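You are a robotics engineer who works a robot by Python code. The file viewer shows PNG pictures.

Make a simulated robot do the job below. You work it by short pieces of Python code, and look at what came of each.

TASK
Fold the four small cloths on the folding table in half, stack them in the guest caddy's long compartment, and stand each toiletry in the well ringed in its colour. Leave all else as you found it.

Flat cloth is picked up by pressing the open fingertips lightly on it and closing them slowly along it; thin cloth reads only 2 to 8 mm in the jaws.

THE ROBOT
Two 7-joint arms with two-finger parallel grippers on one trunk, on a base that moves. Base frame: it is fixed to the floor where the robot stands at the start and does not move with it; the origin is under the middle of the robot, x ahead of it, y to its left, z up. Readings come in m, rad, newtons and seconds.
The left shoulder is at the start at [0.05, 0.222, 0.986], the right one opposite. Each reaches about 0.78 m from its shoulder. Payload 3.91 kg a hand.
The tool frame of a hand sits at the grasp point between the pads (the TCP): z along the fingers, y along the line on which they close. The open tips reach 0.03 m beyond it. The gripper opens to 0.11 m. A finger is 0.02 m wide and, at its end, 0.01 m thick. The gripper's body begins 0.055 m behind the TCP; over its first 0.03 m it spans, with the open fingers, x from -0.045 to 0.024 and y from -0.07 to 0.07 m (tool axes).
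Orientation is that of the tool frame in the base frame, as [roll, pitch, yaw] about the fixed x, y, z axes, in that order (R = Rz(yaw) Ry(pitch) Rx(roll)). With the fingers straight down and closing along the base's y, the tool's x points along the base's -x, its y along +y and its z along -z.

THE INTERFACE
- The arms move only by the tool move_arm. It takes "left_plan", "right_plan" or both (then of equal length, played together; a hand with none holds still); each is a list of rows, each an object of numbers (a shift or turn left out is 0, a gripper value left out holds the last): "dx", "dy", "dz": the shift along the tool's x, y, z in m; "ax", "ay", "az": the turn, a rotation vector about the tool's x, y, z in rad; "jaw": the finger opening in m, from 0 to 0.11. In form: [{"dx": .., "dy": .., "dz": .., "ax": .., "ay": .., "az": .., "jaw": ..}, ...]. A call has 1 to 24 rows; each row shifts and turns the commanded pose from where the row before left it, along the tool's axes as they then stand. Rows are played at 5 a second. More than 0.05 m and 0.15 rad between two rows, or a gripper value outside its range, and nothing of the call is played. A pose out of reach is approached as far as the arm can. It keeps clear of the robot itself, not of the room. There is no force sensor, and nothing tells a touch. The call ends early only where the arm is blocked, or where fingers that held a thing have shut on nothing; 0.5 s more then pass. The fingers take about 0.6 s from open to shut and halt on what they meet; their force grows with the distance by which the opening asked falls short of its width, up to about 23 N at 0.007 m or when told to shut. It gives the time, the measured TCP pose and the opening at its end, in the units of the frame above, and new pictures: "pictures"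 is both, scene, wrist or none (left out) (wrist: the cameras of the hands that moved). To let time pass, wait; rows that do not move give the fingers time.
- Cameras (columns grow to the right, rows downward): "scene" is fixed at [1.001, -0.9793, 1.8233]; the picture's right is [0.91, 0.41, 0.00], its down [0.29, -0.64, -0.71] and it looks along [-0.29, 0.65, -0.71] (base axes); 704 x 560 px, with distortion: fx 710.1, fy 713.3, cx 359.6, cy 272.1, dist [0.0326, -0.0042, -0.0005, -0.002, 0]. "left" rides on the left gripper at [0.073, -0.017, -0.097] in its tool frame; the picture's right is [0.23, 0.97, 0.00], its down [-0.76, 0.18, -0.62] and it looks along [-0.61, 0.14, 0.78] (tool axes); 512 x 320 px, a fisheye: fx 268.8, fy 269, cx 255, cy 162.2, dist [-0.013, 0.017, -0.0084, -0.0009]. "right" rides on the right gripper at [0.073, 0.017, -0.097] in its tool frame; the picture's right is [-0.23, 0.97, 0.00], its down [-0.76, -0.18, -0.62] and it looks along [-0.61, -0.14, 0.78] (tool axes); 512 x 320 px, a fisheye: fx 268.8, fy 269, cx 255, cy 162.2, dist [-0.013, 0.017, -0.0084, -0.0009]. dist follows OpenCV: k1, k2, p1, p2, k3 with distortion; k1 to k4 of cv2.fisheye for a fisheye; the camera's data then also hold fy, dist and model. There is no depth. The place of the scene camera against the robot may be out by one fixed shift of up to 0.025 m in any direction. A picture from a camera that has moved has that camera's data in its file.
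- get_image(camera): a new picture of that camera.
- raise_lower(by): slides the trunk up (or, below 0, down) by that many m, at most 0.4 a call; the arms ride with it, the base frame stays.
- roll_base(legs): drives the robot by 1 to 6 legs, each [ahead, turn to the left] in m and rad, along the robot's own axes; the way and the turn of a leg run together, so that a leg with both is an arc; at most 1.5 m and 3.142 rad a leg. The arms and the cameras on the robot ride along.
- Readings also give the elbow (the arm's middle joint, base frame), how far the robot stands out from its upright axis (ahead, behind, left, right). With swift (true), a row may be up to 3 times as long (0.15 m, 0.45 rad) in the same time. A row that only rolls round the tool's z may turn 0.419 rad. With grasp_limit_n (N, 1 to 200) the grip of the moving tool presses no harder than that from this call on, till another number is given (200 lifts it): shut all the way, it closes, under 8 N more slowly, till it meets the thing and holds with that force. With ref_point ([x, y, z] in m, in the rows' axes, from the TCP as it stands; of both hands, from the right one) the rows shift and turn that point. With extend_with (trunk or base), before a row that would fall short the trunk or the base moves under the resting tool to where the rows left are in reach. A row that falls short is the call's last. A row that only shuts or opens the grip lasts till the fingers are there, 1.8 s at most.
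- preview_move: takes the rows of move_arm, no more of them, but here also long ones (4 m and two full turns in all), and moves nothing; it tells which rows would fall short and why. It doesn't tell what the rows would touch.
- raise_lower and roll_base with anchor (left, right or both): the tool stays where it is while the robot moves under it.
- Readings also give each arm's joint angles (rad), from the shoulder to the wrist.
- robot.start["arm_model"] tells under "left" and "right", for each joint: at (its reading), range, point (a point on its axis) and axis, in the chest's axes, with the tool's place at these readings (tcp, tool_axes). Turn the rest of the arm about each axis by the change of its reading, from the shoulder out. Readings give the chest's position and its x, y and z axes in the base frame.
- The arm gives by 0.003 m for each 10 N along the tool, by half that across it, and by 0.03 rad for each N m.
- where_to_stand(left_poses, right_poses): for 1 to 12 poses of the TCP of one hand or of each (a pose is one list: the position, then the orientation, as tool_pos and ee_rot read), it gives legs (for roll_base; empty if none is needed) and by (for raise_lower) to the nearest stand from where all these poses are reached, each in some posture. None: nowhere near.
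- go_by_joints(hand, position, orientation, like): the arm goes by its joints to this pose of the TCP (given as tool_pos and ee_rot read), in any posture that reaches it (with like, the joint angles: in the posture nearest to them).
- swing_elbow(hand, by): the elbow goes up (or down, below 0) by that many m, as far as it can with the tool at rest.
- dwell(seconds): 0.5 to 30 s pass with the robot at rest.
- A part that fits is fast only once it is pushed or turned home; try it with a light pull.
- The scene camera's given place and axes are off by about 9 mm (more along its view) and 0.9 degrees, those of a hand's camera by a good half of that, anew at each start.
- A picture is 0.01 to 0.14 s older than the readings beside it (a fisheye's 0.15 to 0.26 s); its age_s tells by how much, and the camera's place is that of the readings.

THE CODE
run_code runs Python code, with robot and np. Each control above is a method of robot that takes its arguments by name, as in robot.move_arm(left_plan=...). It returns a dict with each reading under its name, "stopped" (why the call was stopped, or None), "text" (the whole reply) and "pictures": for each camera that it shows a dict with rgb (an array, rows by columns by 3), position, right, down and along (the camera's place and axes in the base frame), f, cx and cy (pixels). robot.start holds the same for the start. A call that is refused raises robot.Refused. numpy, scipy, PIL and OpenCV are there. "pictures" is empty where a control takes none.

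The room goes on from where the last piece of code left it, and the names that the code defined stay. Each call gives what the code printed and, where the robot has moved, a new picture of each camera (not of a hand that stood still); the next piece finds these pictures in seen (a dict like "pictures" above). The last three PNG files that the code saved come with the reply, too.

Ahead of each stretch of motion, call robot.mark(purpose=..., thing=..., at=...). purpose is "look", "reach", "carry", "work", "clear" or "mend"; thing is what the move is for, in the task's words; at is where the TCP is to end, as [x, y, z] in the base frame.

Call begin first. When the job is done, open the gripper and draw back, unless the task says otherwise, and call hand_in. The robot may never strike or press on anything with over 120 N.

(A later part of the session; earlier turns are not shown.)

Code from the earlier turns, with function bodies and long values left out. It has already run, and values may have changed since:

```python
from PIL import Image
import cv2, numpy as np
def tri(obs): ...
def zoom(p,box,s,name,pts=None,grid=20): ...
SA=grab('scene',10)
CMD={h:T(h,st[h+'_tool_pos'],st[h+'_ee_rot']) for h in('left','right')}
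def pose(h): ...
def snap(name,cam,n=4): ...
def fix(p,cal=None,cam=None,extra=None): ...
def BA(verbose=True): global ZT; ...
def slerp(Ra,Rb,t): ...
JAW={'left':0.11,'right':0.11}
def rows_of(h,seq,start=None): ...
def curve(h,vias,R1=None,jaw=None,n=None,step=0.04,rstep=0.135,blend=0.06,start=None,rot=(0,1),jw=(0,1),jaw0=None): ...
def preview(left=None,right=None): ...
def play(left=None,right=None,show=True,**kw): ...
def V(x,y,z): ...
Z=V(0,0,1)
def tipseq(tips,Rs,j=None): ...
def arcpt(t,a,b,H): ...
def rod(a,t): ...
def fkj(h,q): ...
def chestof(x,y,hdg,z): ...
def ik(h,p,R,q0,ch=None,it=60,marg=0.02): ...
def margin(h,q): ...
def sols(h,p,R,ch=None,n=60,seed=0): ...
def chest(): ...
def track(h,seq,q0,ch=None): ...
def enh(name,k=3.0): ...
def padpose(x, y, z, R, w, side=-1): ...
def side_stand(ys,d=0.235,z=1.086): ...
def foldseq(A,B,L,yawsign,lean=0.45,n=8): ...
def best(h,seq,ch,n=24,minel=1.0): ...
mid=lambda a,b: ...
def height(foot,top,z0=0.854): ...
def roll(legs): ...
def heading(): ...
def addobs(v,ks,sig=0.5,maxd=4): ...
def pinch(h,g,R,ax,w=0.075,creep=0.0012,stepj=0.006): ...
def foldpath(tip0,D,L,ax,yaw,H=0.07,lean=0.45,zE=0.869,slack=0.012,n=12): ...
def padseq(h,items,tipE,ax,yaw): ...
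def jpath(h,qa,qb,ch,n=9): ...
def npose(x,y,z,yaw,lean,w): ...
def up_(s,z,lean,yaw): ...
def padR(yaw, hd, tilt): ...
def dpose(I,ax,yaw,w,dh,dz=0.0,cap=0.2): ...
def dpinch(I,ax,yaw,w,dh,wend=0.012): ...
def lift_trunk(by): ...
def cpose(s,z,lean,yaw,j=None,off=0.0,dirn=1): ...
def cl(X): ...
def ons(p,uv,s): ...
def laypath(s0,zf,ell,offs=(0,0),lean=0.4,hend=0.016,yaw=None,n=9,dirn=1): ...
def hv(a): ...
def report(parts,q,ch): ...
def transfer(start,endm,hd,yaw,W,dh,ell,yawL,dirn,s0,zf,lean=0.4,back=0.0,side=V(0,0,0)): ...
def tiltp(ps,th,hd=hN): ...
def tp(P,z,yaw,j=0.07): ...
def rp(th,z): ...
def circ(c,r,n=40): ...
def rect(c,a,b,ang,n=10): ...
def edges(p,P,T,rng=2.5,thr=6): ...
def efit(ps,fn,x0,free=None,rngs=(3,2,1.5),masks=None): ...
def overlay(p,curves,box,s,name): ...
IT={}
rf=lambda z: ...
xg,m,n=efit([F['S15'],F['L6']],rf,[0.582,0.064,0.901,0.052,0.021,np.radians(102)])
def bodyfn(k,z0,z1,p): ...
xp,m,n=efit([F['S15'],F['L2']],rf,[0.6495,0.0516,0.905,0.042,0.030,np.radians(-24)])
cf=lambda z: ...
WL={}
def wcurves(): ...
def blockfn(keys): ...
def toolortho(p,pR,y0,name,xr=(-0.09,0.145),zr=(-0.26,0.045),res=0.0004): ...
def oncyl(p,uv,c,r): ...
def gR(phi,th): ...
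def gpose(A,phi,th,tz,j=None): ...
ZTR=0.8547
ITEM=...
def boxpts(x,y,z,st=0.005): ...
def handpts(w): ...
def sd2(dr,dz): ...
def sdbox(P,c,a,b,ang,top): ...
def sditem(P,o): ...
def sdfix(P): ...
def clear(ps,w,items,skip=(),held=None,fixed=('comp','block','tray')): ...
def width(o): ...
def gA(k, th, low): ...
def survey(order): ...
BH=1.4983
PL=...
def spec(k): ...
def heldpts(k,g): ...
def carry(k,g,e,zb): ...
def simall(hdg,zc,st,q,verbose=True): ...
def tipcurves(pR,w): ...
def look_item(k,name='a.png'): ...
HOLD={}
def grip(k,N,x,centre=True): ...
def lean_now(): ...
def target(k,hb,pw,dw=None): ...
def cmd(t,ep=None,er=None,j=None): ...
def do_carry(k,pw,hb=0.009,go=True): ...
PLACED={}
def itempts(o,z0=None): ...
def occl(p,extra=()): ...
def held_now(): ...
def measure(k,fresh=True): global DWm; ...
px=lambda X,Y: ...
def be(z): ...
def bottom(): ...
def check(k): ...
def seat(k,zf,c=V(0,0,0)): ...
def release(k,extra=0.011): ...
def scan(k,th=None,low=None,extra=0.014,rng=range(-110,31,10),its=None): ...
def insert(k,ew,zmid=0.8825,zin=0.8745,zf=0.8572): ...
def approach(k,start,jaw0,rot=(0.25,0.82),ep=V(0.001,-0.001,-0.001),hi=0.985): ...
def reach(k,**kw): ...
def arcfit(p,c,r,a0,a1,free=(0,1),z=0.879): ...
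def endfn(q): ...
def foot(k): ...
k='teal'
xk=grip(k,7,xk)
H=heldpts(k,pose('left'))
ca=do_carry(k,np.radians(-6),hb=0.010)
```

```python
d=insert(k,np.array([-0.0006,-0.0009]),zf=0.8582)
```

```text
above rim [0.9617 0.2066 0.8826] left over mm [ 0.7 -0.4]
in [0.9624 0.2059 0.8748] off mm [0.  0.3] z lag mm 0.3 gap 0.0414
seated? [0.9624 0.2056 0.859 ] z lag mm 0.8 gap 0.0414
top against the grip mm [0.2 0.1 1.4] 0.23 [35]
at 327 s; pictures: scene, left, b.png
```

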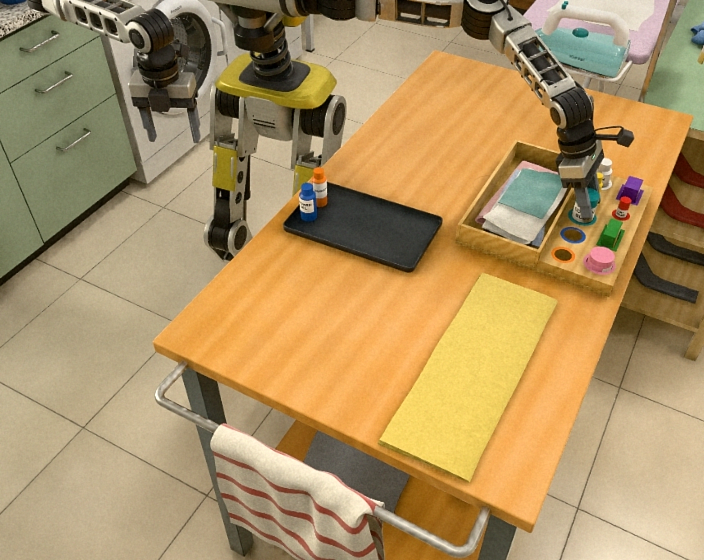

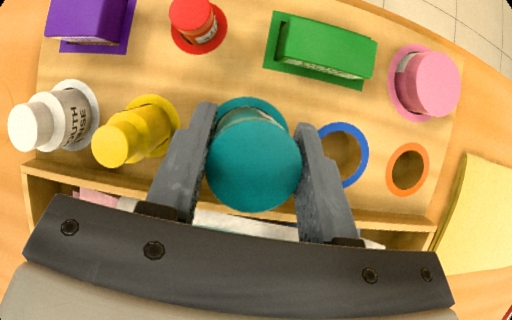

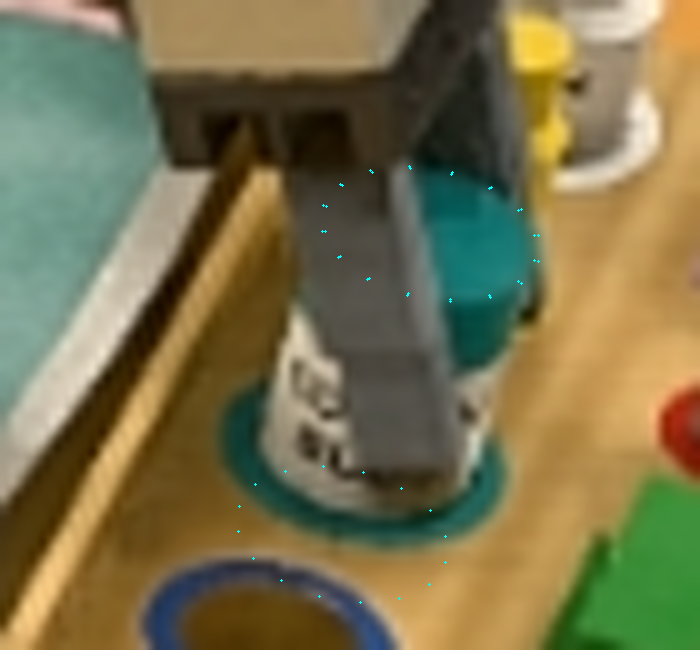

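```python
release('teal',0.010);PL['blue']=(23,.888,-72,-8);ITEM['blue']['c']=ITEM['blue']['c']+[0.0005,0.0005];scan('blue',rng=range(-100,-30,10),extra=0.015)
xk=reach('blue',ep=V(0.001,-0.004,-0.001),rot=(0.3,0.82),hi=0.992)
zoom(snap('tmps','scene',6),(550,140,670,290),6,'b.png',grid=10)
```

```text
gap 0.0513
-100 0.020 tray; -90 0.020 tray; -80 0.019 orange; -70 0.015 orange; -60 0.010 orange; -50 0.006 orange; -40 0.000 orange; 
20 clear start ['0.004 teal', '0.006 teal', '0.029 teal', '0.048 teal'] rest 0.021 blue end ['0.012 blue', '0.008 blue', '0.008 blue', '0.008 blue']
every row is in reach
t 332.0 stopped None base [0.1433, 0.3539, -1.508] chest [0.1461, 0.3526, 1.1862]
  left [0.4456 0.0014 0.9205] err mm [ 2.7 -4.2 -0. ] rot [-0.008 -0.003  0.012] gap 0.0483 q [1.426, 1.258, -1.801, 2.34, 0.857, -1.286, -1.651] elb [0.655, 0.227, 1.166]
blue top [0.4432 0.002  0.933  0.0119] res 0.24 [36] shift mm [-0.6  0.4] in tool [  3.8   2.1 -12. ]
at 332 s; pictures: scene, left, a.png, b.png
```

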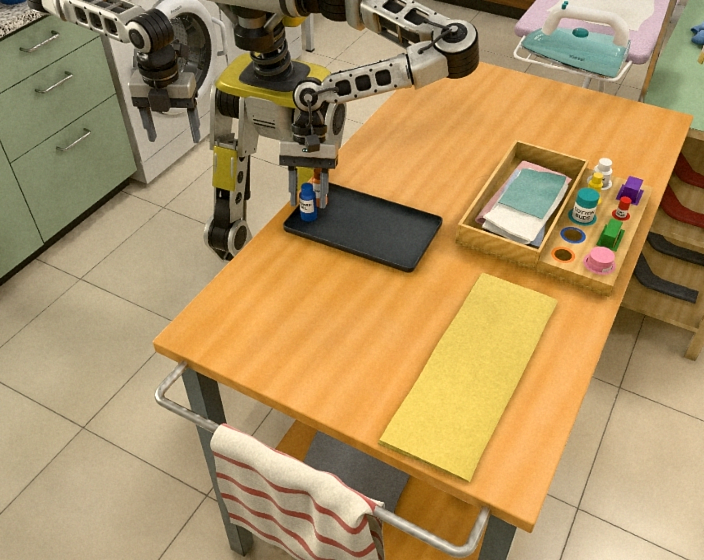

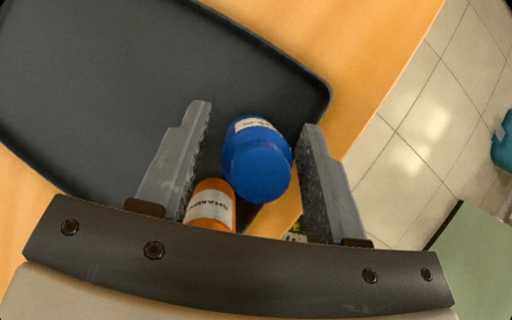

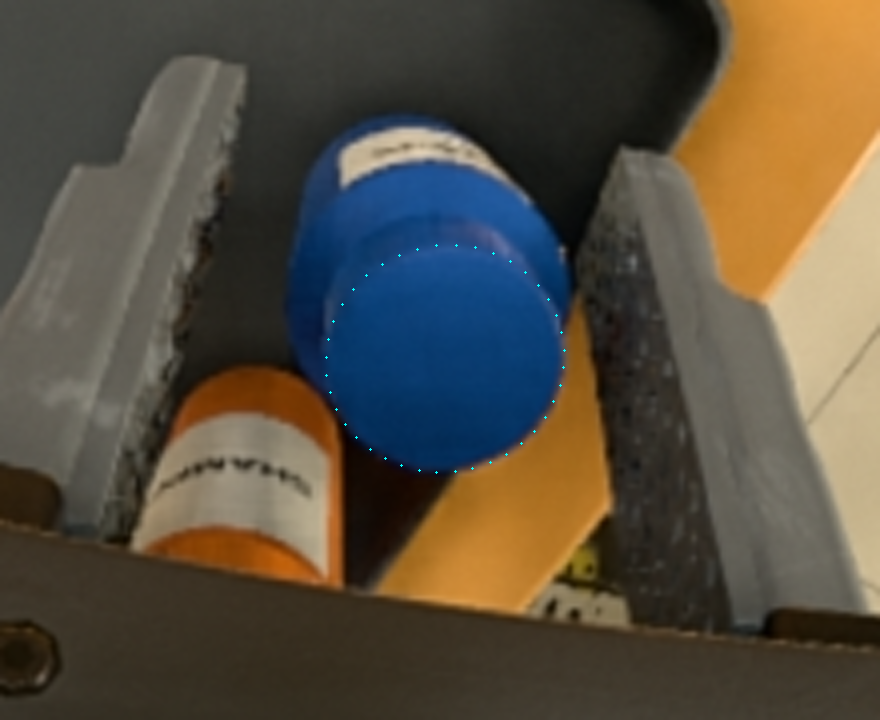

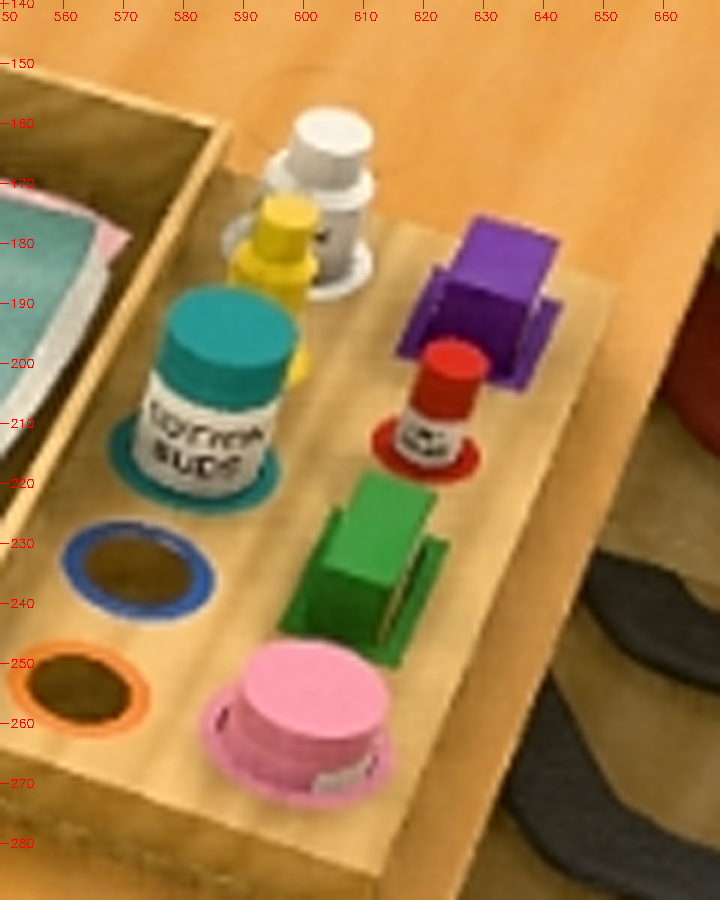

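```python
k='blue';xk=grip(k,7,xk);A=foot(k);EP=V(0.001,0.0018,0.0003);ER=V(-0.002,-0.003,0.011);DW=np.array([-0.0002,0.001])
assert abs(HOLD['gap']-width(ITEM[k]))<0.004
ca=do_carry(k,np.radians(-8),hb=0.010,go=False)
H=heldpts(k,pose('left'));assert min(clear(s,width(ITEM[k]),ITEM,skip=[k],held=H) for s in ca)[0]>0.007
ca=do_carry(k,np.radians(-8),hb=0.010)
ew=measure(k)
```

```text
t 333.7 stopped None base [0.1433, 0.3539, -1.508] chest [0.1461, 0.3526, 1.1862]
  left [0.4443 0.0006 0.9204] err mm [ 3.4 -4.4 -0.1] rot [-0.008 -0.004  0.012] gap 0.0331 q [1.426, 1.253, -1.799, 2.339, 0.857, -1.29, -1.648] elb [0.654, 0.225, 1.166]
blue top [0.4443 0.0024 0.933  0.0119] res 0.24 [38] shift mm [1.1 0.4] in tool [  3.4  -0.6 -12.2]
foot against top mm [0.2 1.1] 0.35 [13]
20 clear 0.010 item-orange rim 0.019
every row is in reach
20 clear 0.010 item-orange rim 0.019
every row is in reach
t 338.2 stopped None base [0.1433, 0.3539, -1.508] chest [0.1463, 0.3526, 1.1859]
  left [0.9599 0.1421 0.9543] err mm [1.7 2.2 0.9] rot [-0.003 -0.003  0.007] gap 0.0331 q [1.494, 1.637, -1.749, 0.923, 1.456, -1.051, -2.41] elb [0.669, 0.337, 1.182]
top slip mm [0.5 0.6 0.2] 0.25 [36] tilt mrad [0.1 0.5]
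block 2dof [-0.3  2. ] 0.42  4dof [-0.4  1.7 -1.2  3.9] 0.24 [88] -> well shift [-0.2  1.6]
bottom [0.9588 0.1423 0.8886] to go (wrist) mm [-1.2  0.9] yaw to go mrad 
x to go (scene) mm -1.0 0.29 [19]
at 338 s; pictures: scene, left, a.png, b.png
```

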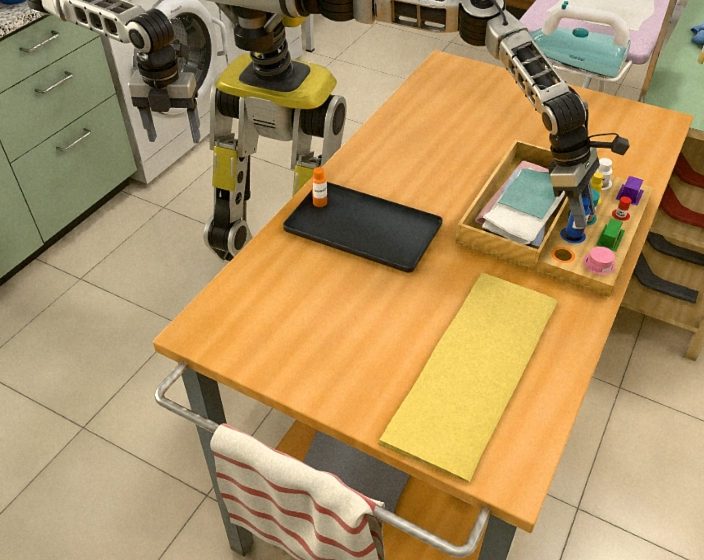

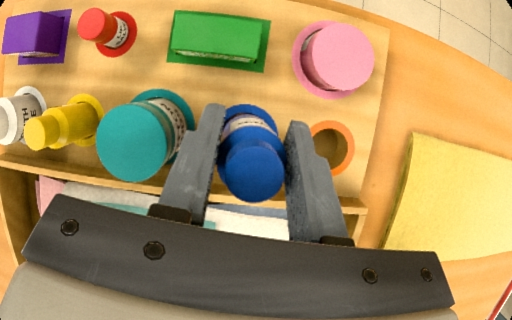

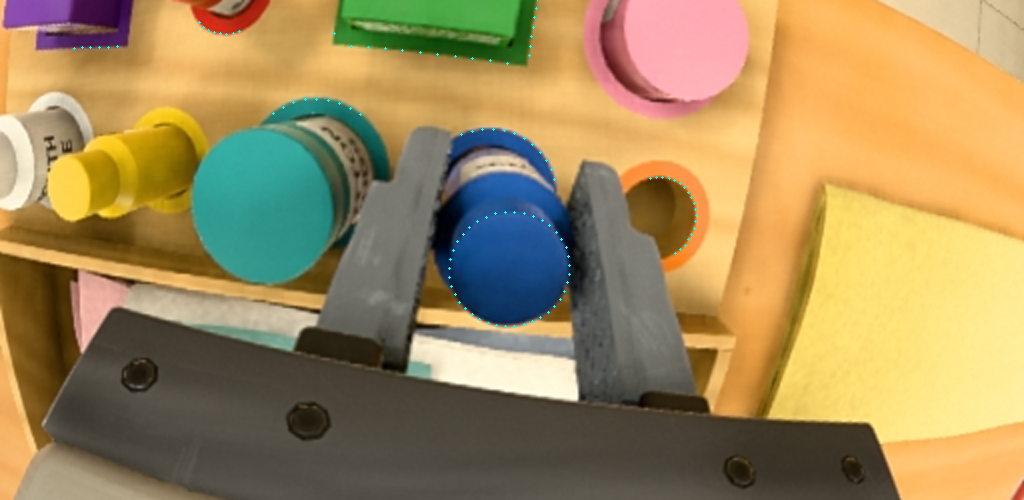

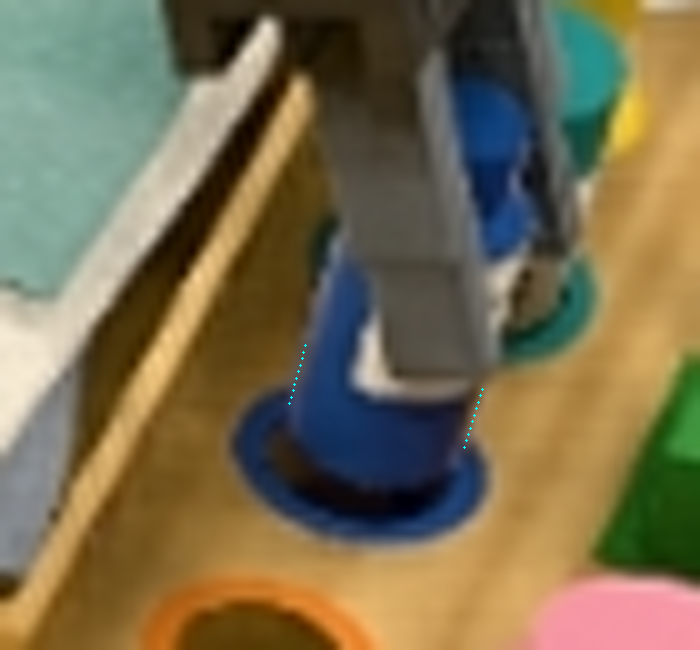

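```python
d=insert(k,np.array([-0.001,0.0005]),zf=0.8582)
```

```text
above rim [0.9575 0.1418 0.8824] left over mm [0.3 1. ]
in [0.9577 0.1432 0.8742] off mm [ 0.1 -0.4] z lag mm -0.3 gap 0.0331
seated? [0.9582 0.1429 0.859 ] z lag mm 0.8 gap 0.0331
top against the grip mm [-0.4 -0.1 -1.2] 0.2 [36]
at 341 s; pictures: scene, left, b.png
```

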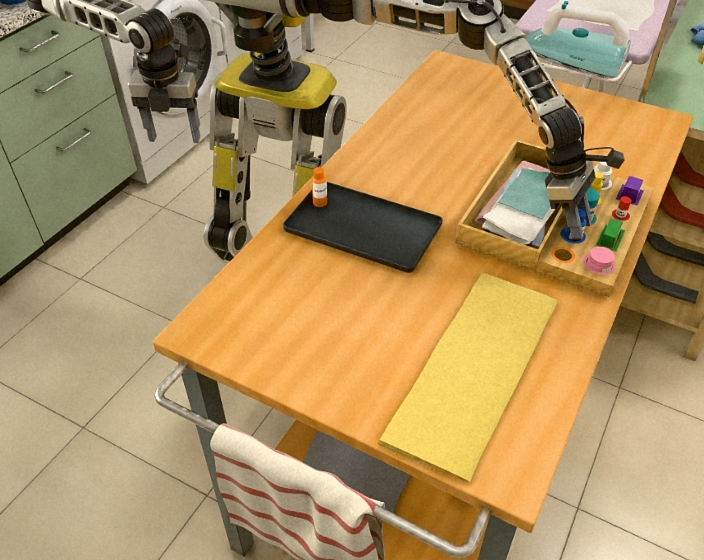

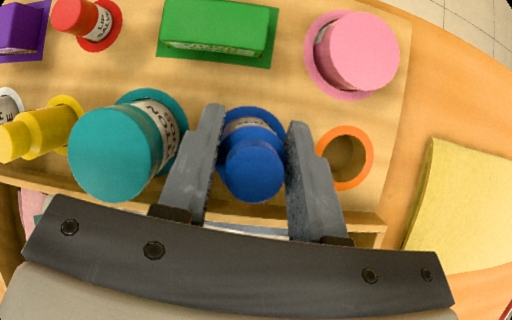

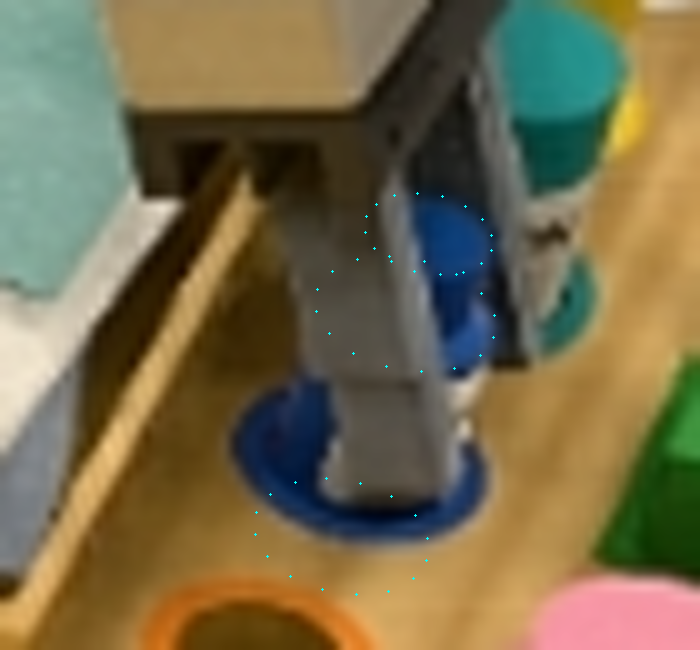

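```python
release('blue',0.010);PL['orange']=(24,.889,-27,-12);ITEM['orange']['c']=ITEM['orange']['c']+[0.0002,0.0008]
xk=reach('orange',ep=V(0.0025,-0.0045,-0.0005),rot=(0.3,0.82),hi=0.992)
zoom(snap('tmps','scene',6),(550,140,670,290),6,'b.png',grid=10)
```

```text
gap 0.0429
18 clear start ['0.005 blue', '0.009 blue', '0.029 teal', '0.056 teal'] rest 0.022 orange end ['0.011 orange', '0.008 orange', '0.008 orange', '0.008 orange']
every row is in reach
t 345.9 stopped None base [0.1433, 0.3539, -1.508] chest [0.1461, 0.3526, 1.1862]
  left [0.4446 0.0508 0.9209] err mm [ 2.3 -4.5 -0.1] rot [-0.005 -0.003  0.016] gap 0.046 q [1.381, 1.11, -1.777, 2.403, 0.939, -1.695, -0.747] elb [0.638, 0.188, 1.154]
orange top [0.4441 0.0512 0.9391 0.0105] res 0.44 [36] shift mm [-0.7  0.4] in tool [  6.9  -0.1 -16.8]
at 346 s; pictures: scene, left, a.png, b.png
```

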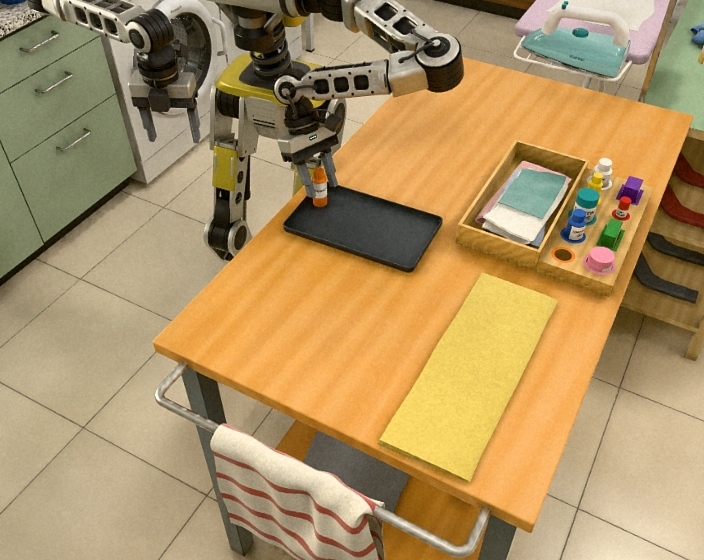

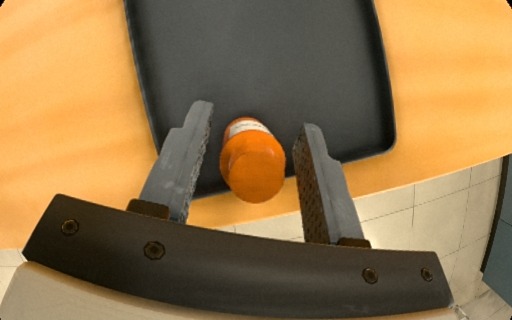

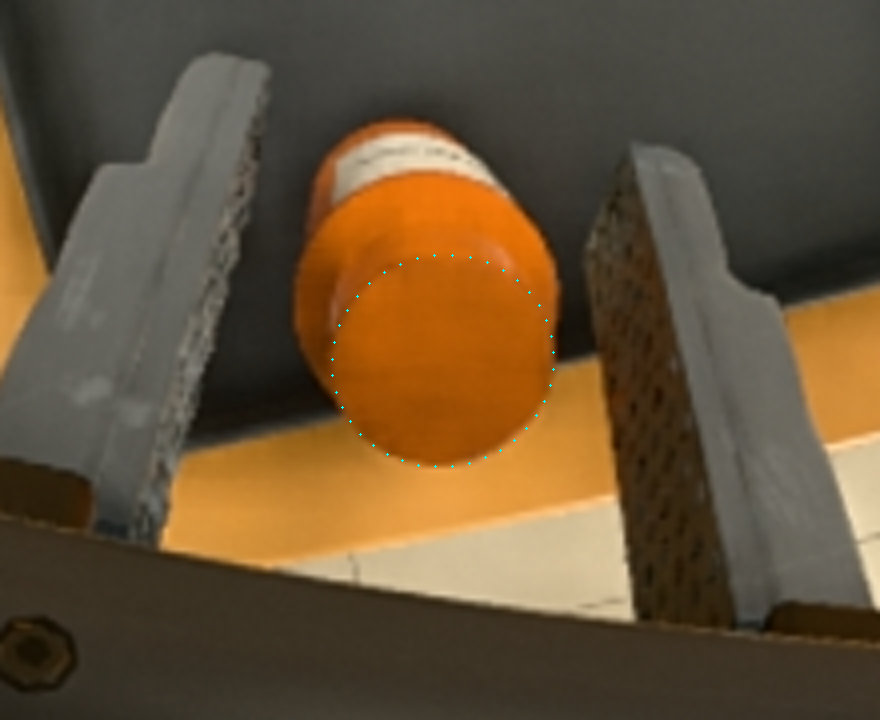

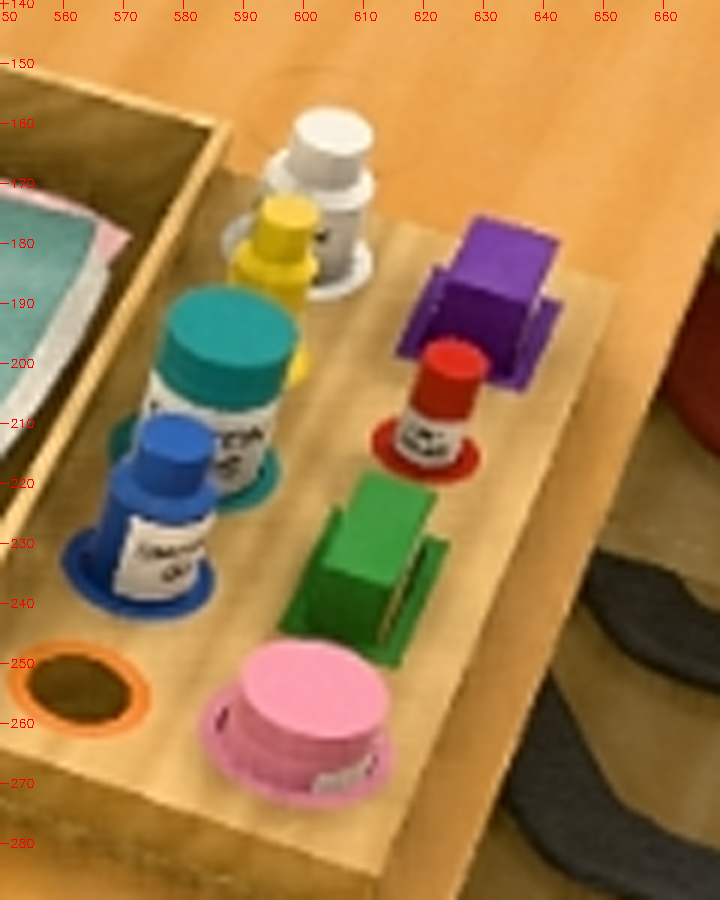

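```python
k='orange';ITEM[k]['rc']=0.0105;xk=grip(k,7,xk);A=foot(k);EP=V(0.002,0.0018,0.0008);ER=V(-0.002,-0.003,0.009);DW=np.array([0.0,0.0012])
assert abs(HOLD['gap']-width(ITEM[k]))<0.004
ca=do_carry(k,np.radians(-12),hb=0.010)
ew=measure(k)
```

```text
t 347.7 stopped None base [0.1433, 0.3539, -1.508] chest [0.1461, 0.3526, 1.1862]
  left [0.4447 0.0509 0.9207] err mm [ 2.4 -4.4 -0.3] rot [-0.005 -0.003  0.016] gap 0.0296 q [1.381, 1.11, -1.777, 2.403, 0.939, -1.695, -0.749] elb [0.638, 0.188, 1.154]
orange top [0.4442 0.0512 0.9391 0.0105] res 0.21 [37] shift mm [ 0.1 -0. ] in tool [  7.1  -0.  -17. ]
foot against top mm [-0.1  0.4] 0.15 [22]
19 clear 0.025 blue rim 0.019
every row is in reach
t 352.0 stopped None base [0.1433, 0.3539, -1.508] chest [0.1462, 0.3526, 1.1863]
  left [0.9536 0.0789 0.9545] err mm [1.9 2.1 1.3] rot [-0.007 -0.002  0.012] gap 0.0296 q [1.443, 1.475, -1.693, 0.796, 1.468, -1.044, -2.438] elb [0.668, 0.288, 1.178]
top slip mm [0.3 0.1 0.1] 0.31 [35] tilt mrad [1.1 5. ]
block 2dof [-0.6  0.6] 0.29  4dof [-0.7  1.  -1.3  4.3] 0.25 [53] -> well shift [-0.1  0.8]
bottom [0.9533 0.0785 0.8885] to go (wrist) mm [-0.3 -0.2] yaw to go mrad 
x to go (scene) mm 0.4 0.16 [20]
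at 352 s; pictures: scene, left, a.png, b.png
```

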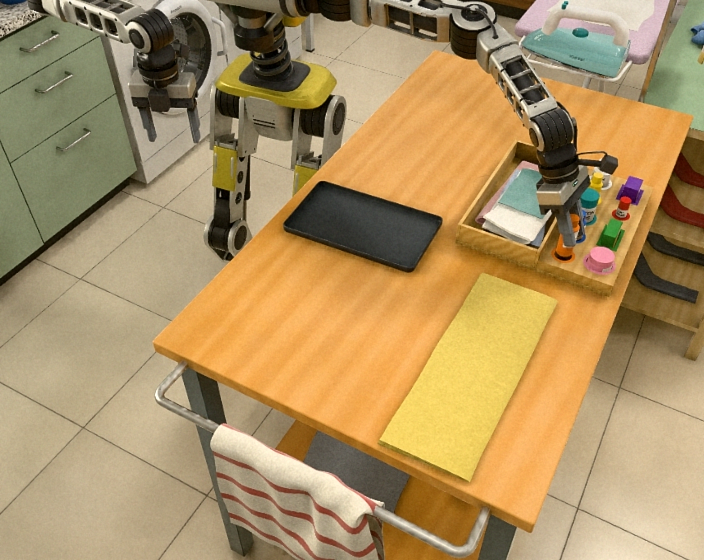

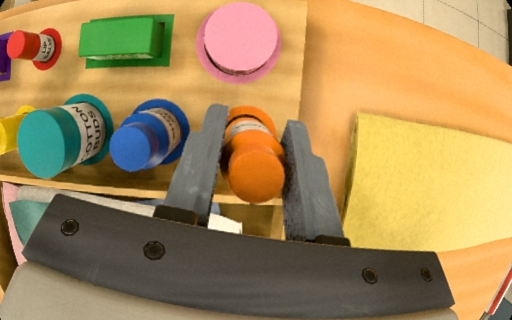

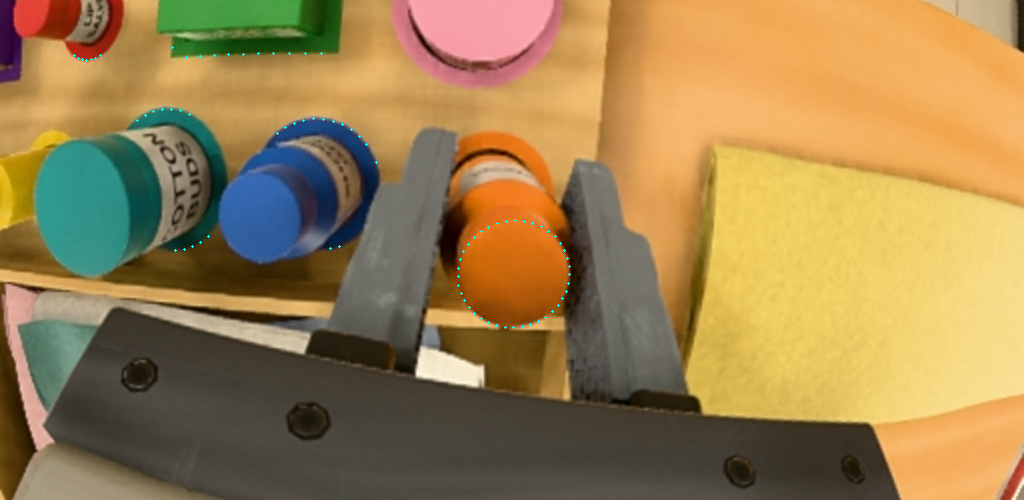

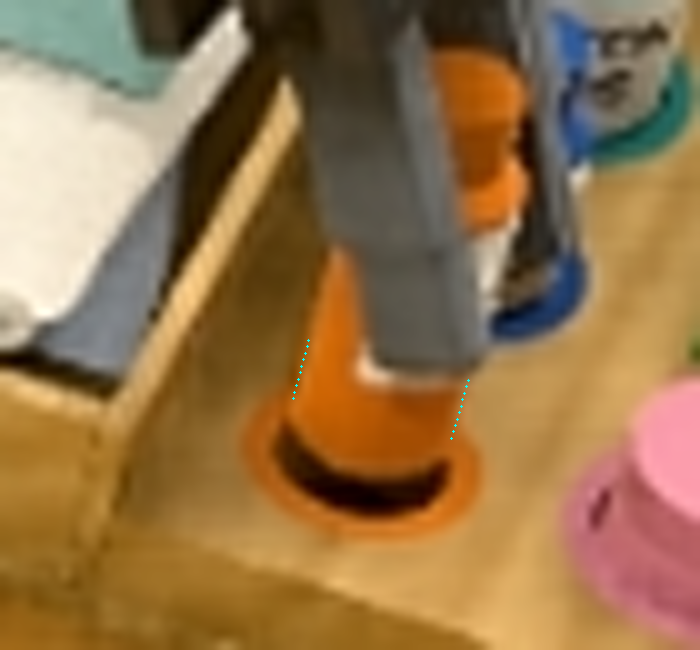

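```python
d=insert(k,np.array([0.0,-0.0002]),zf=0.8582)
```

```text
above rim [0.9536 0.0777 0.8823] left over mm [-0.3  0.6]
in [0.9532 0.0785 0.8748] off mm [ 0.1 -0.2] z lag mm 0.3 gap 0.0296
seated? [0.9529 0.0782 0.859 ] z lag mm 0.8 gap 0.0296
top against the grip mm [0.3 0.  1.1] 0.3 [38]
at 355 s; pictures: scene, left, b.png
```

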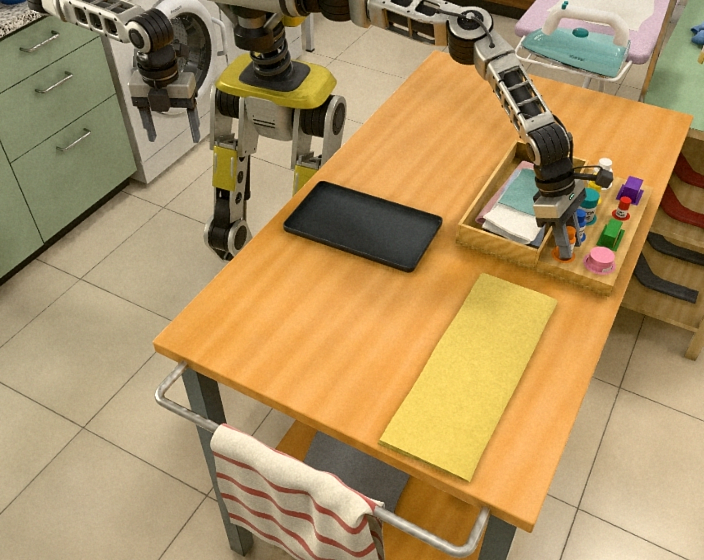

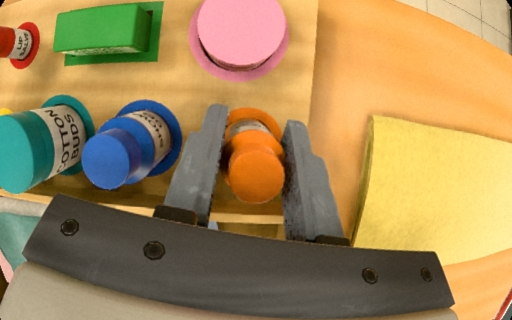

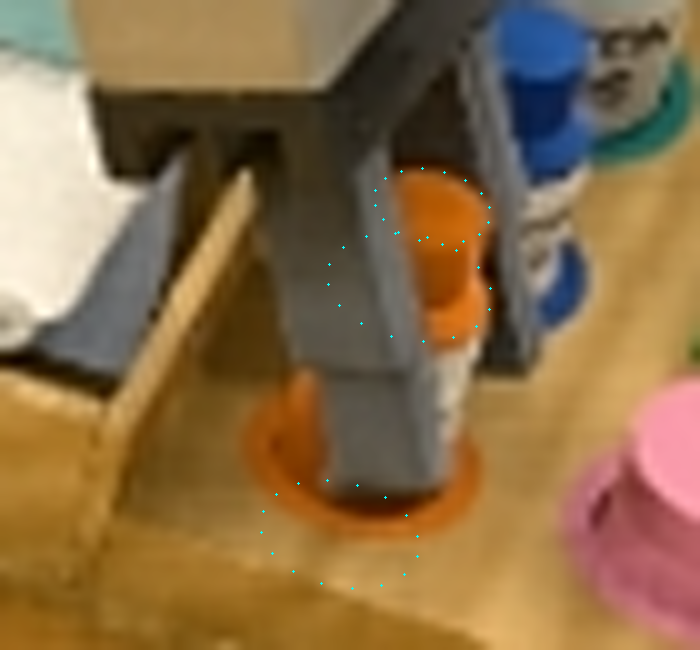

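```python
release('orange',0.012)
st=CMD['left'];f=st[1][:,2]*V(1,1,0);f/=np.linalg.norm(f);a0=st[0]+Z*0.012-f*0.002;a1=st[0]-f*0.022;a1[2]=0.975;a=st[0]-f*0.06;a[2]=1.02
seq=[(a0,st[1],JAW['left'])]+curve('left',[a1,a,V(0.70,0.17,1.07)],gR(np.radians(-5),np.radians(32)),0.09,start=(a0,st[1]),step=0.04,rot=(0.3,1),jw=(0.35,0.9),blend=0.045)
print(['%.3f %s'%clear(s,s[2],ITEM) for s in seq[:5]]);t=robot.preview_move(left_plan=rows_of('left',seq))['text'];print(t)
assert 'every row is in reach' in t
robot.mark(purpose='clear',thing='guest caddy',at=seq[-1][0].tolist())
play(left=seq+[seq[-1]]*2)
sE=snap('SE','scene',20);lE=snap('LE','left',8)
zoom(sE,(445,130,665,305),5,'a.png',grid=0);zoom(lE,(60,0,460,240),3,'b.png',grid=0)
d=np.abs(cv2.GaussianBlur(sE['rgb'],(0,0),1).astype(float)-cv2.GaussianBlur(SA['rgb'],(0,0),1).astype(float)).max(-1)
Image.fromarray(np.hstack([SA['rgb'],np.repeat(np.clip(d*3,0,255).astype(np.uint8)[...,None],3,-1)])).save('c.png')
```

```text
gap 0.0414
['0.004 orange', '0.008 orange', '0.025 orange', '0.058 orange', '0.090 blue']
every row is in reach
t 358.1 stopped None base [0.1433, 0.3539, -1.508] chest [0.1461, 0.3526, 1.1849]
  left [0.7002 0.1697 1.0704] err mm [ 0.2 -0.3  0.4] rot [-0.008 -0.005  0.012] gap 0.0885 q [1.674, 2.073, -1.447, 2.321, 1.105, -1.785, -1.574] elb [0.633, 0.46, 1.174]
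at 358 s; pictures: scene, left, a.png, b.png, c.png
```

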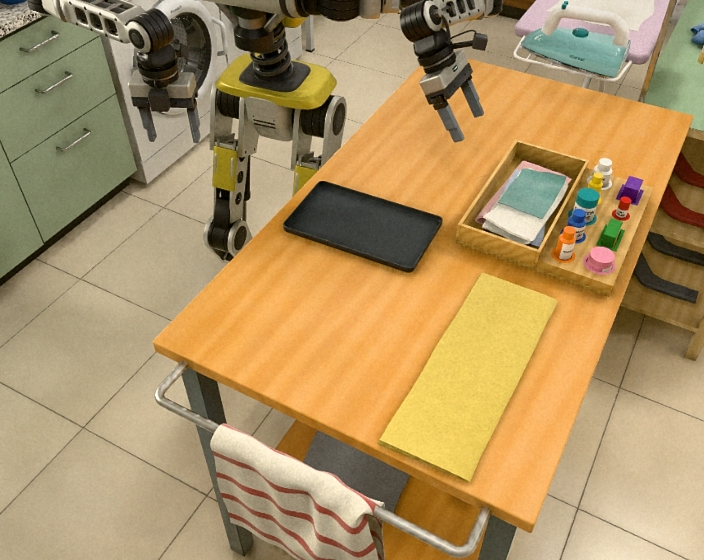

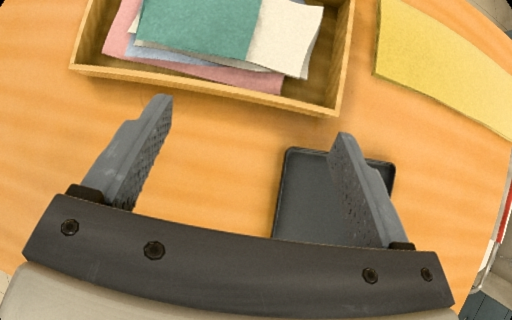

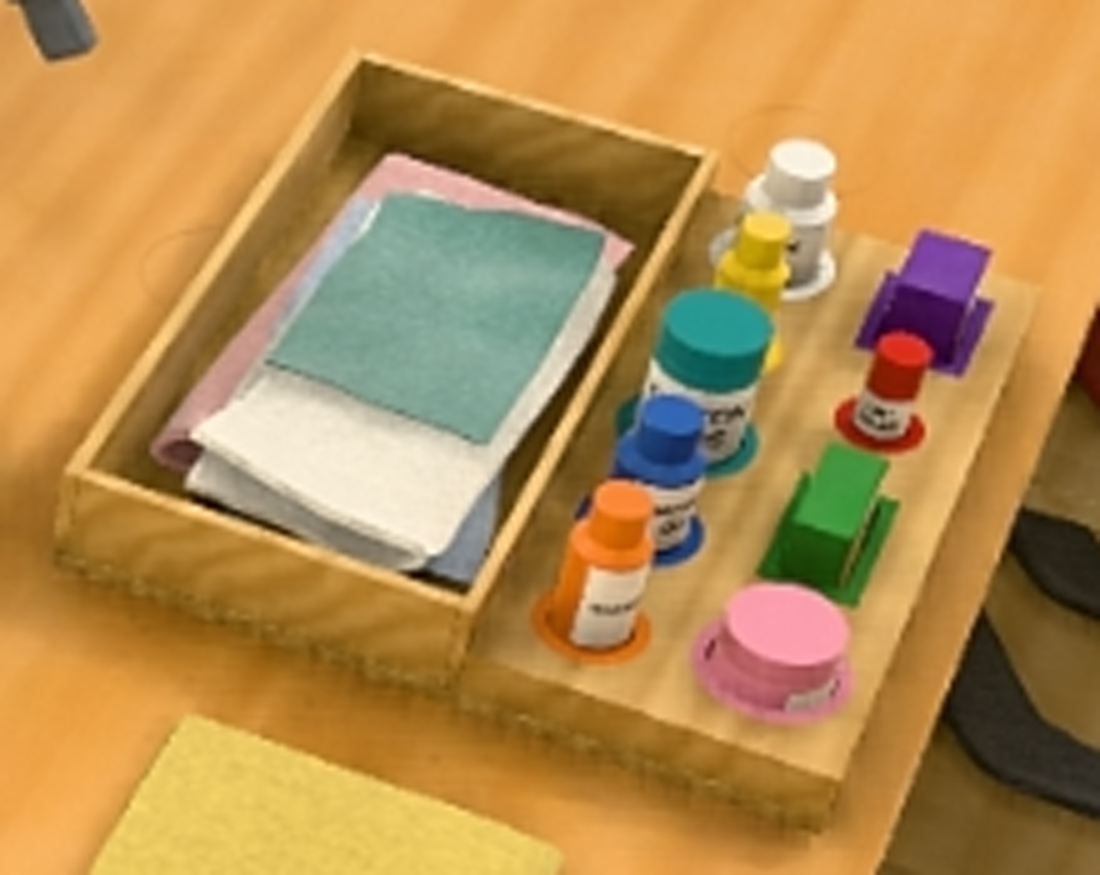

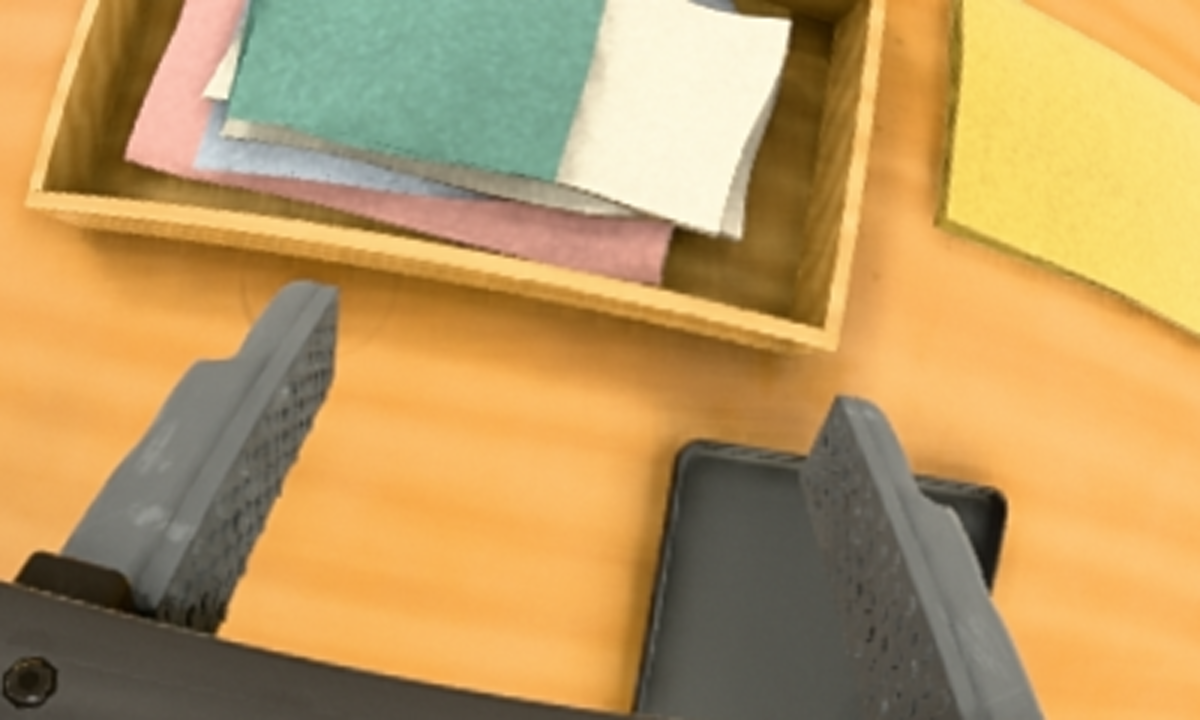

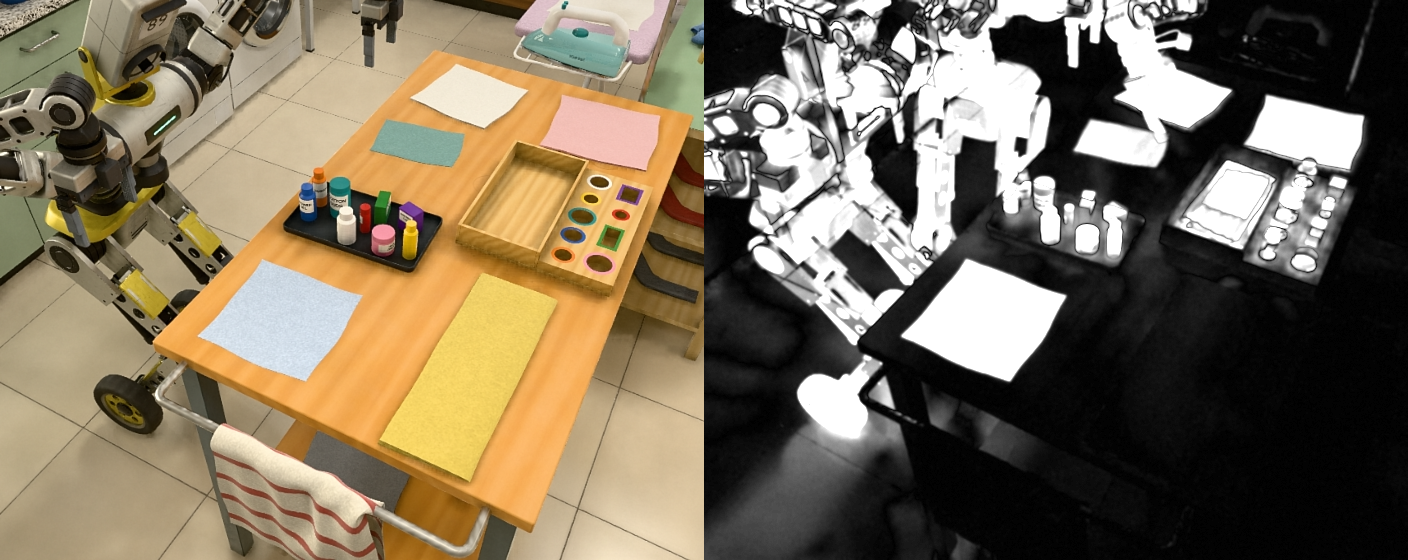

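```python
sf=fix(sE);H0={k:IT[k][2] for k in IT};H0.update(green=xg[2],purple=xp[2])
for k,o in PLACED.items():
    c=WL[k][:2]+[0,0.0012];box='a' in o
    x0=[*c,H0[k]+0.004]+([o['a'],o['b'],BH] if box else [o['rc']])
    x,m,n=efit([sf],rf if box else cf,x0,free=[0,2],rngs=(2,1.2));print('%-7s'%k,'foot z %.4f'%(x[2]-(H0[k]-ZTR)),'top off centre mm %.1f'%((x[0]-c[0])*1000),round(m,2))
lf=fix(lE)
for nm,a,b in [('white top -y',(483,216.5),(60+720/3,237/3)),('white low -y',(482,226),(60+742/3,238/3))]:
    X,e=tri([(sf,a),(lf,b)]);print(nm,cl(X),np.round(e,4))
```

```text
purple  foot z 0.8590 top off centre mm 0.3 0.09
white   foot z 0.8578 top off centre mm -0.1 0.14
red     foot z 0.8580 top off centre mm 0.0 0.07
green   foot z 0.8591 top off centre mm -0.7 0.27
pink    foot z 0.8578 top off centre mm 0.2 0.17
yellow  foot z 0.8581 top off centre mm 0.5 0.1
teal    foot z 0.8579 top off centre mm -0.1 0.14
blue    foot z 0.8578 top off centre mm 0.2 0.13
orange  foot z 0.8579 top off centre mm -0.9 0.16
white top -y [[-0.113, -0.05, 0.892]] [0.0009 0.0009]
white low -y [[-0.125, -0.044, 0.878]] [0.0005 0.0005]
at 358 s; pictures: none, as the robot has not moved
```

Request:
hand_in()

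```text
Handed in.
```

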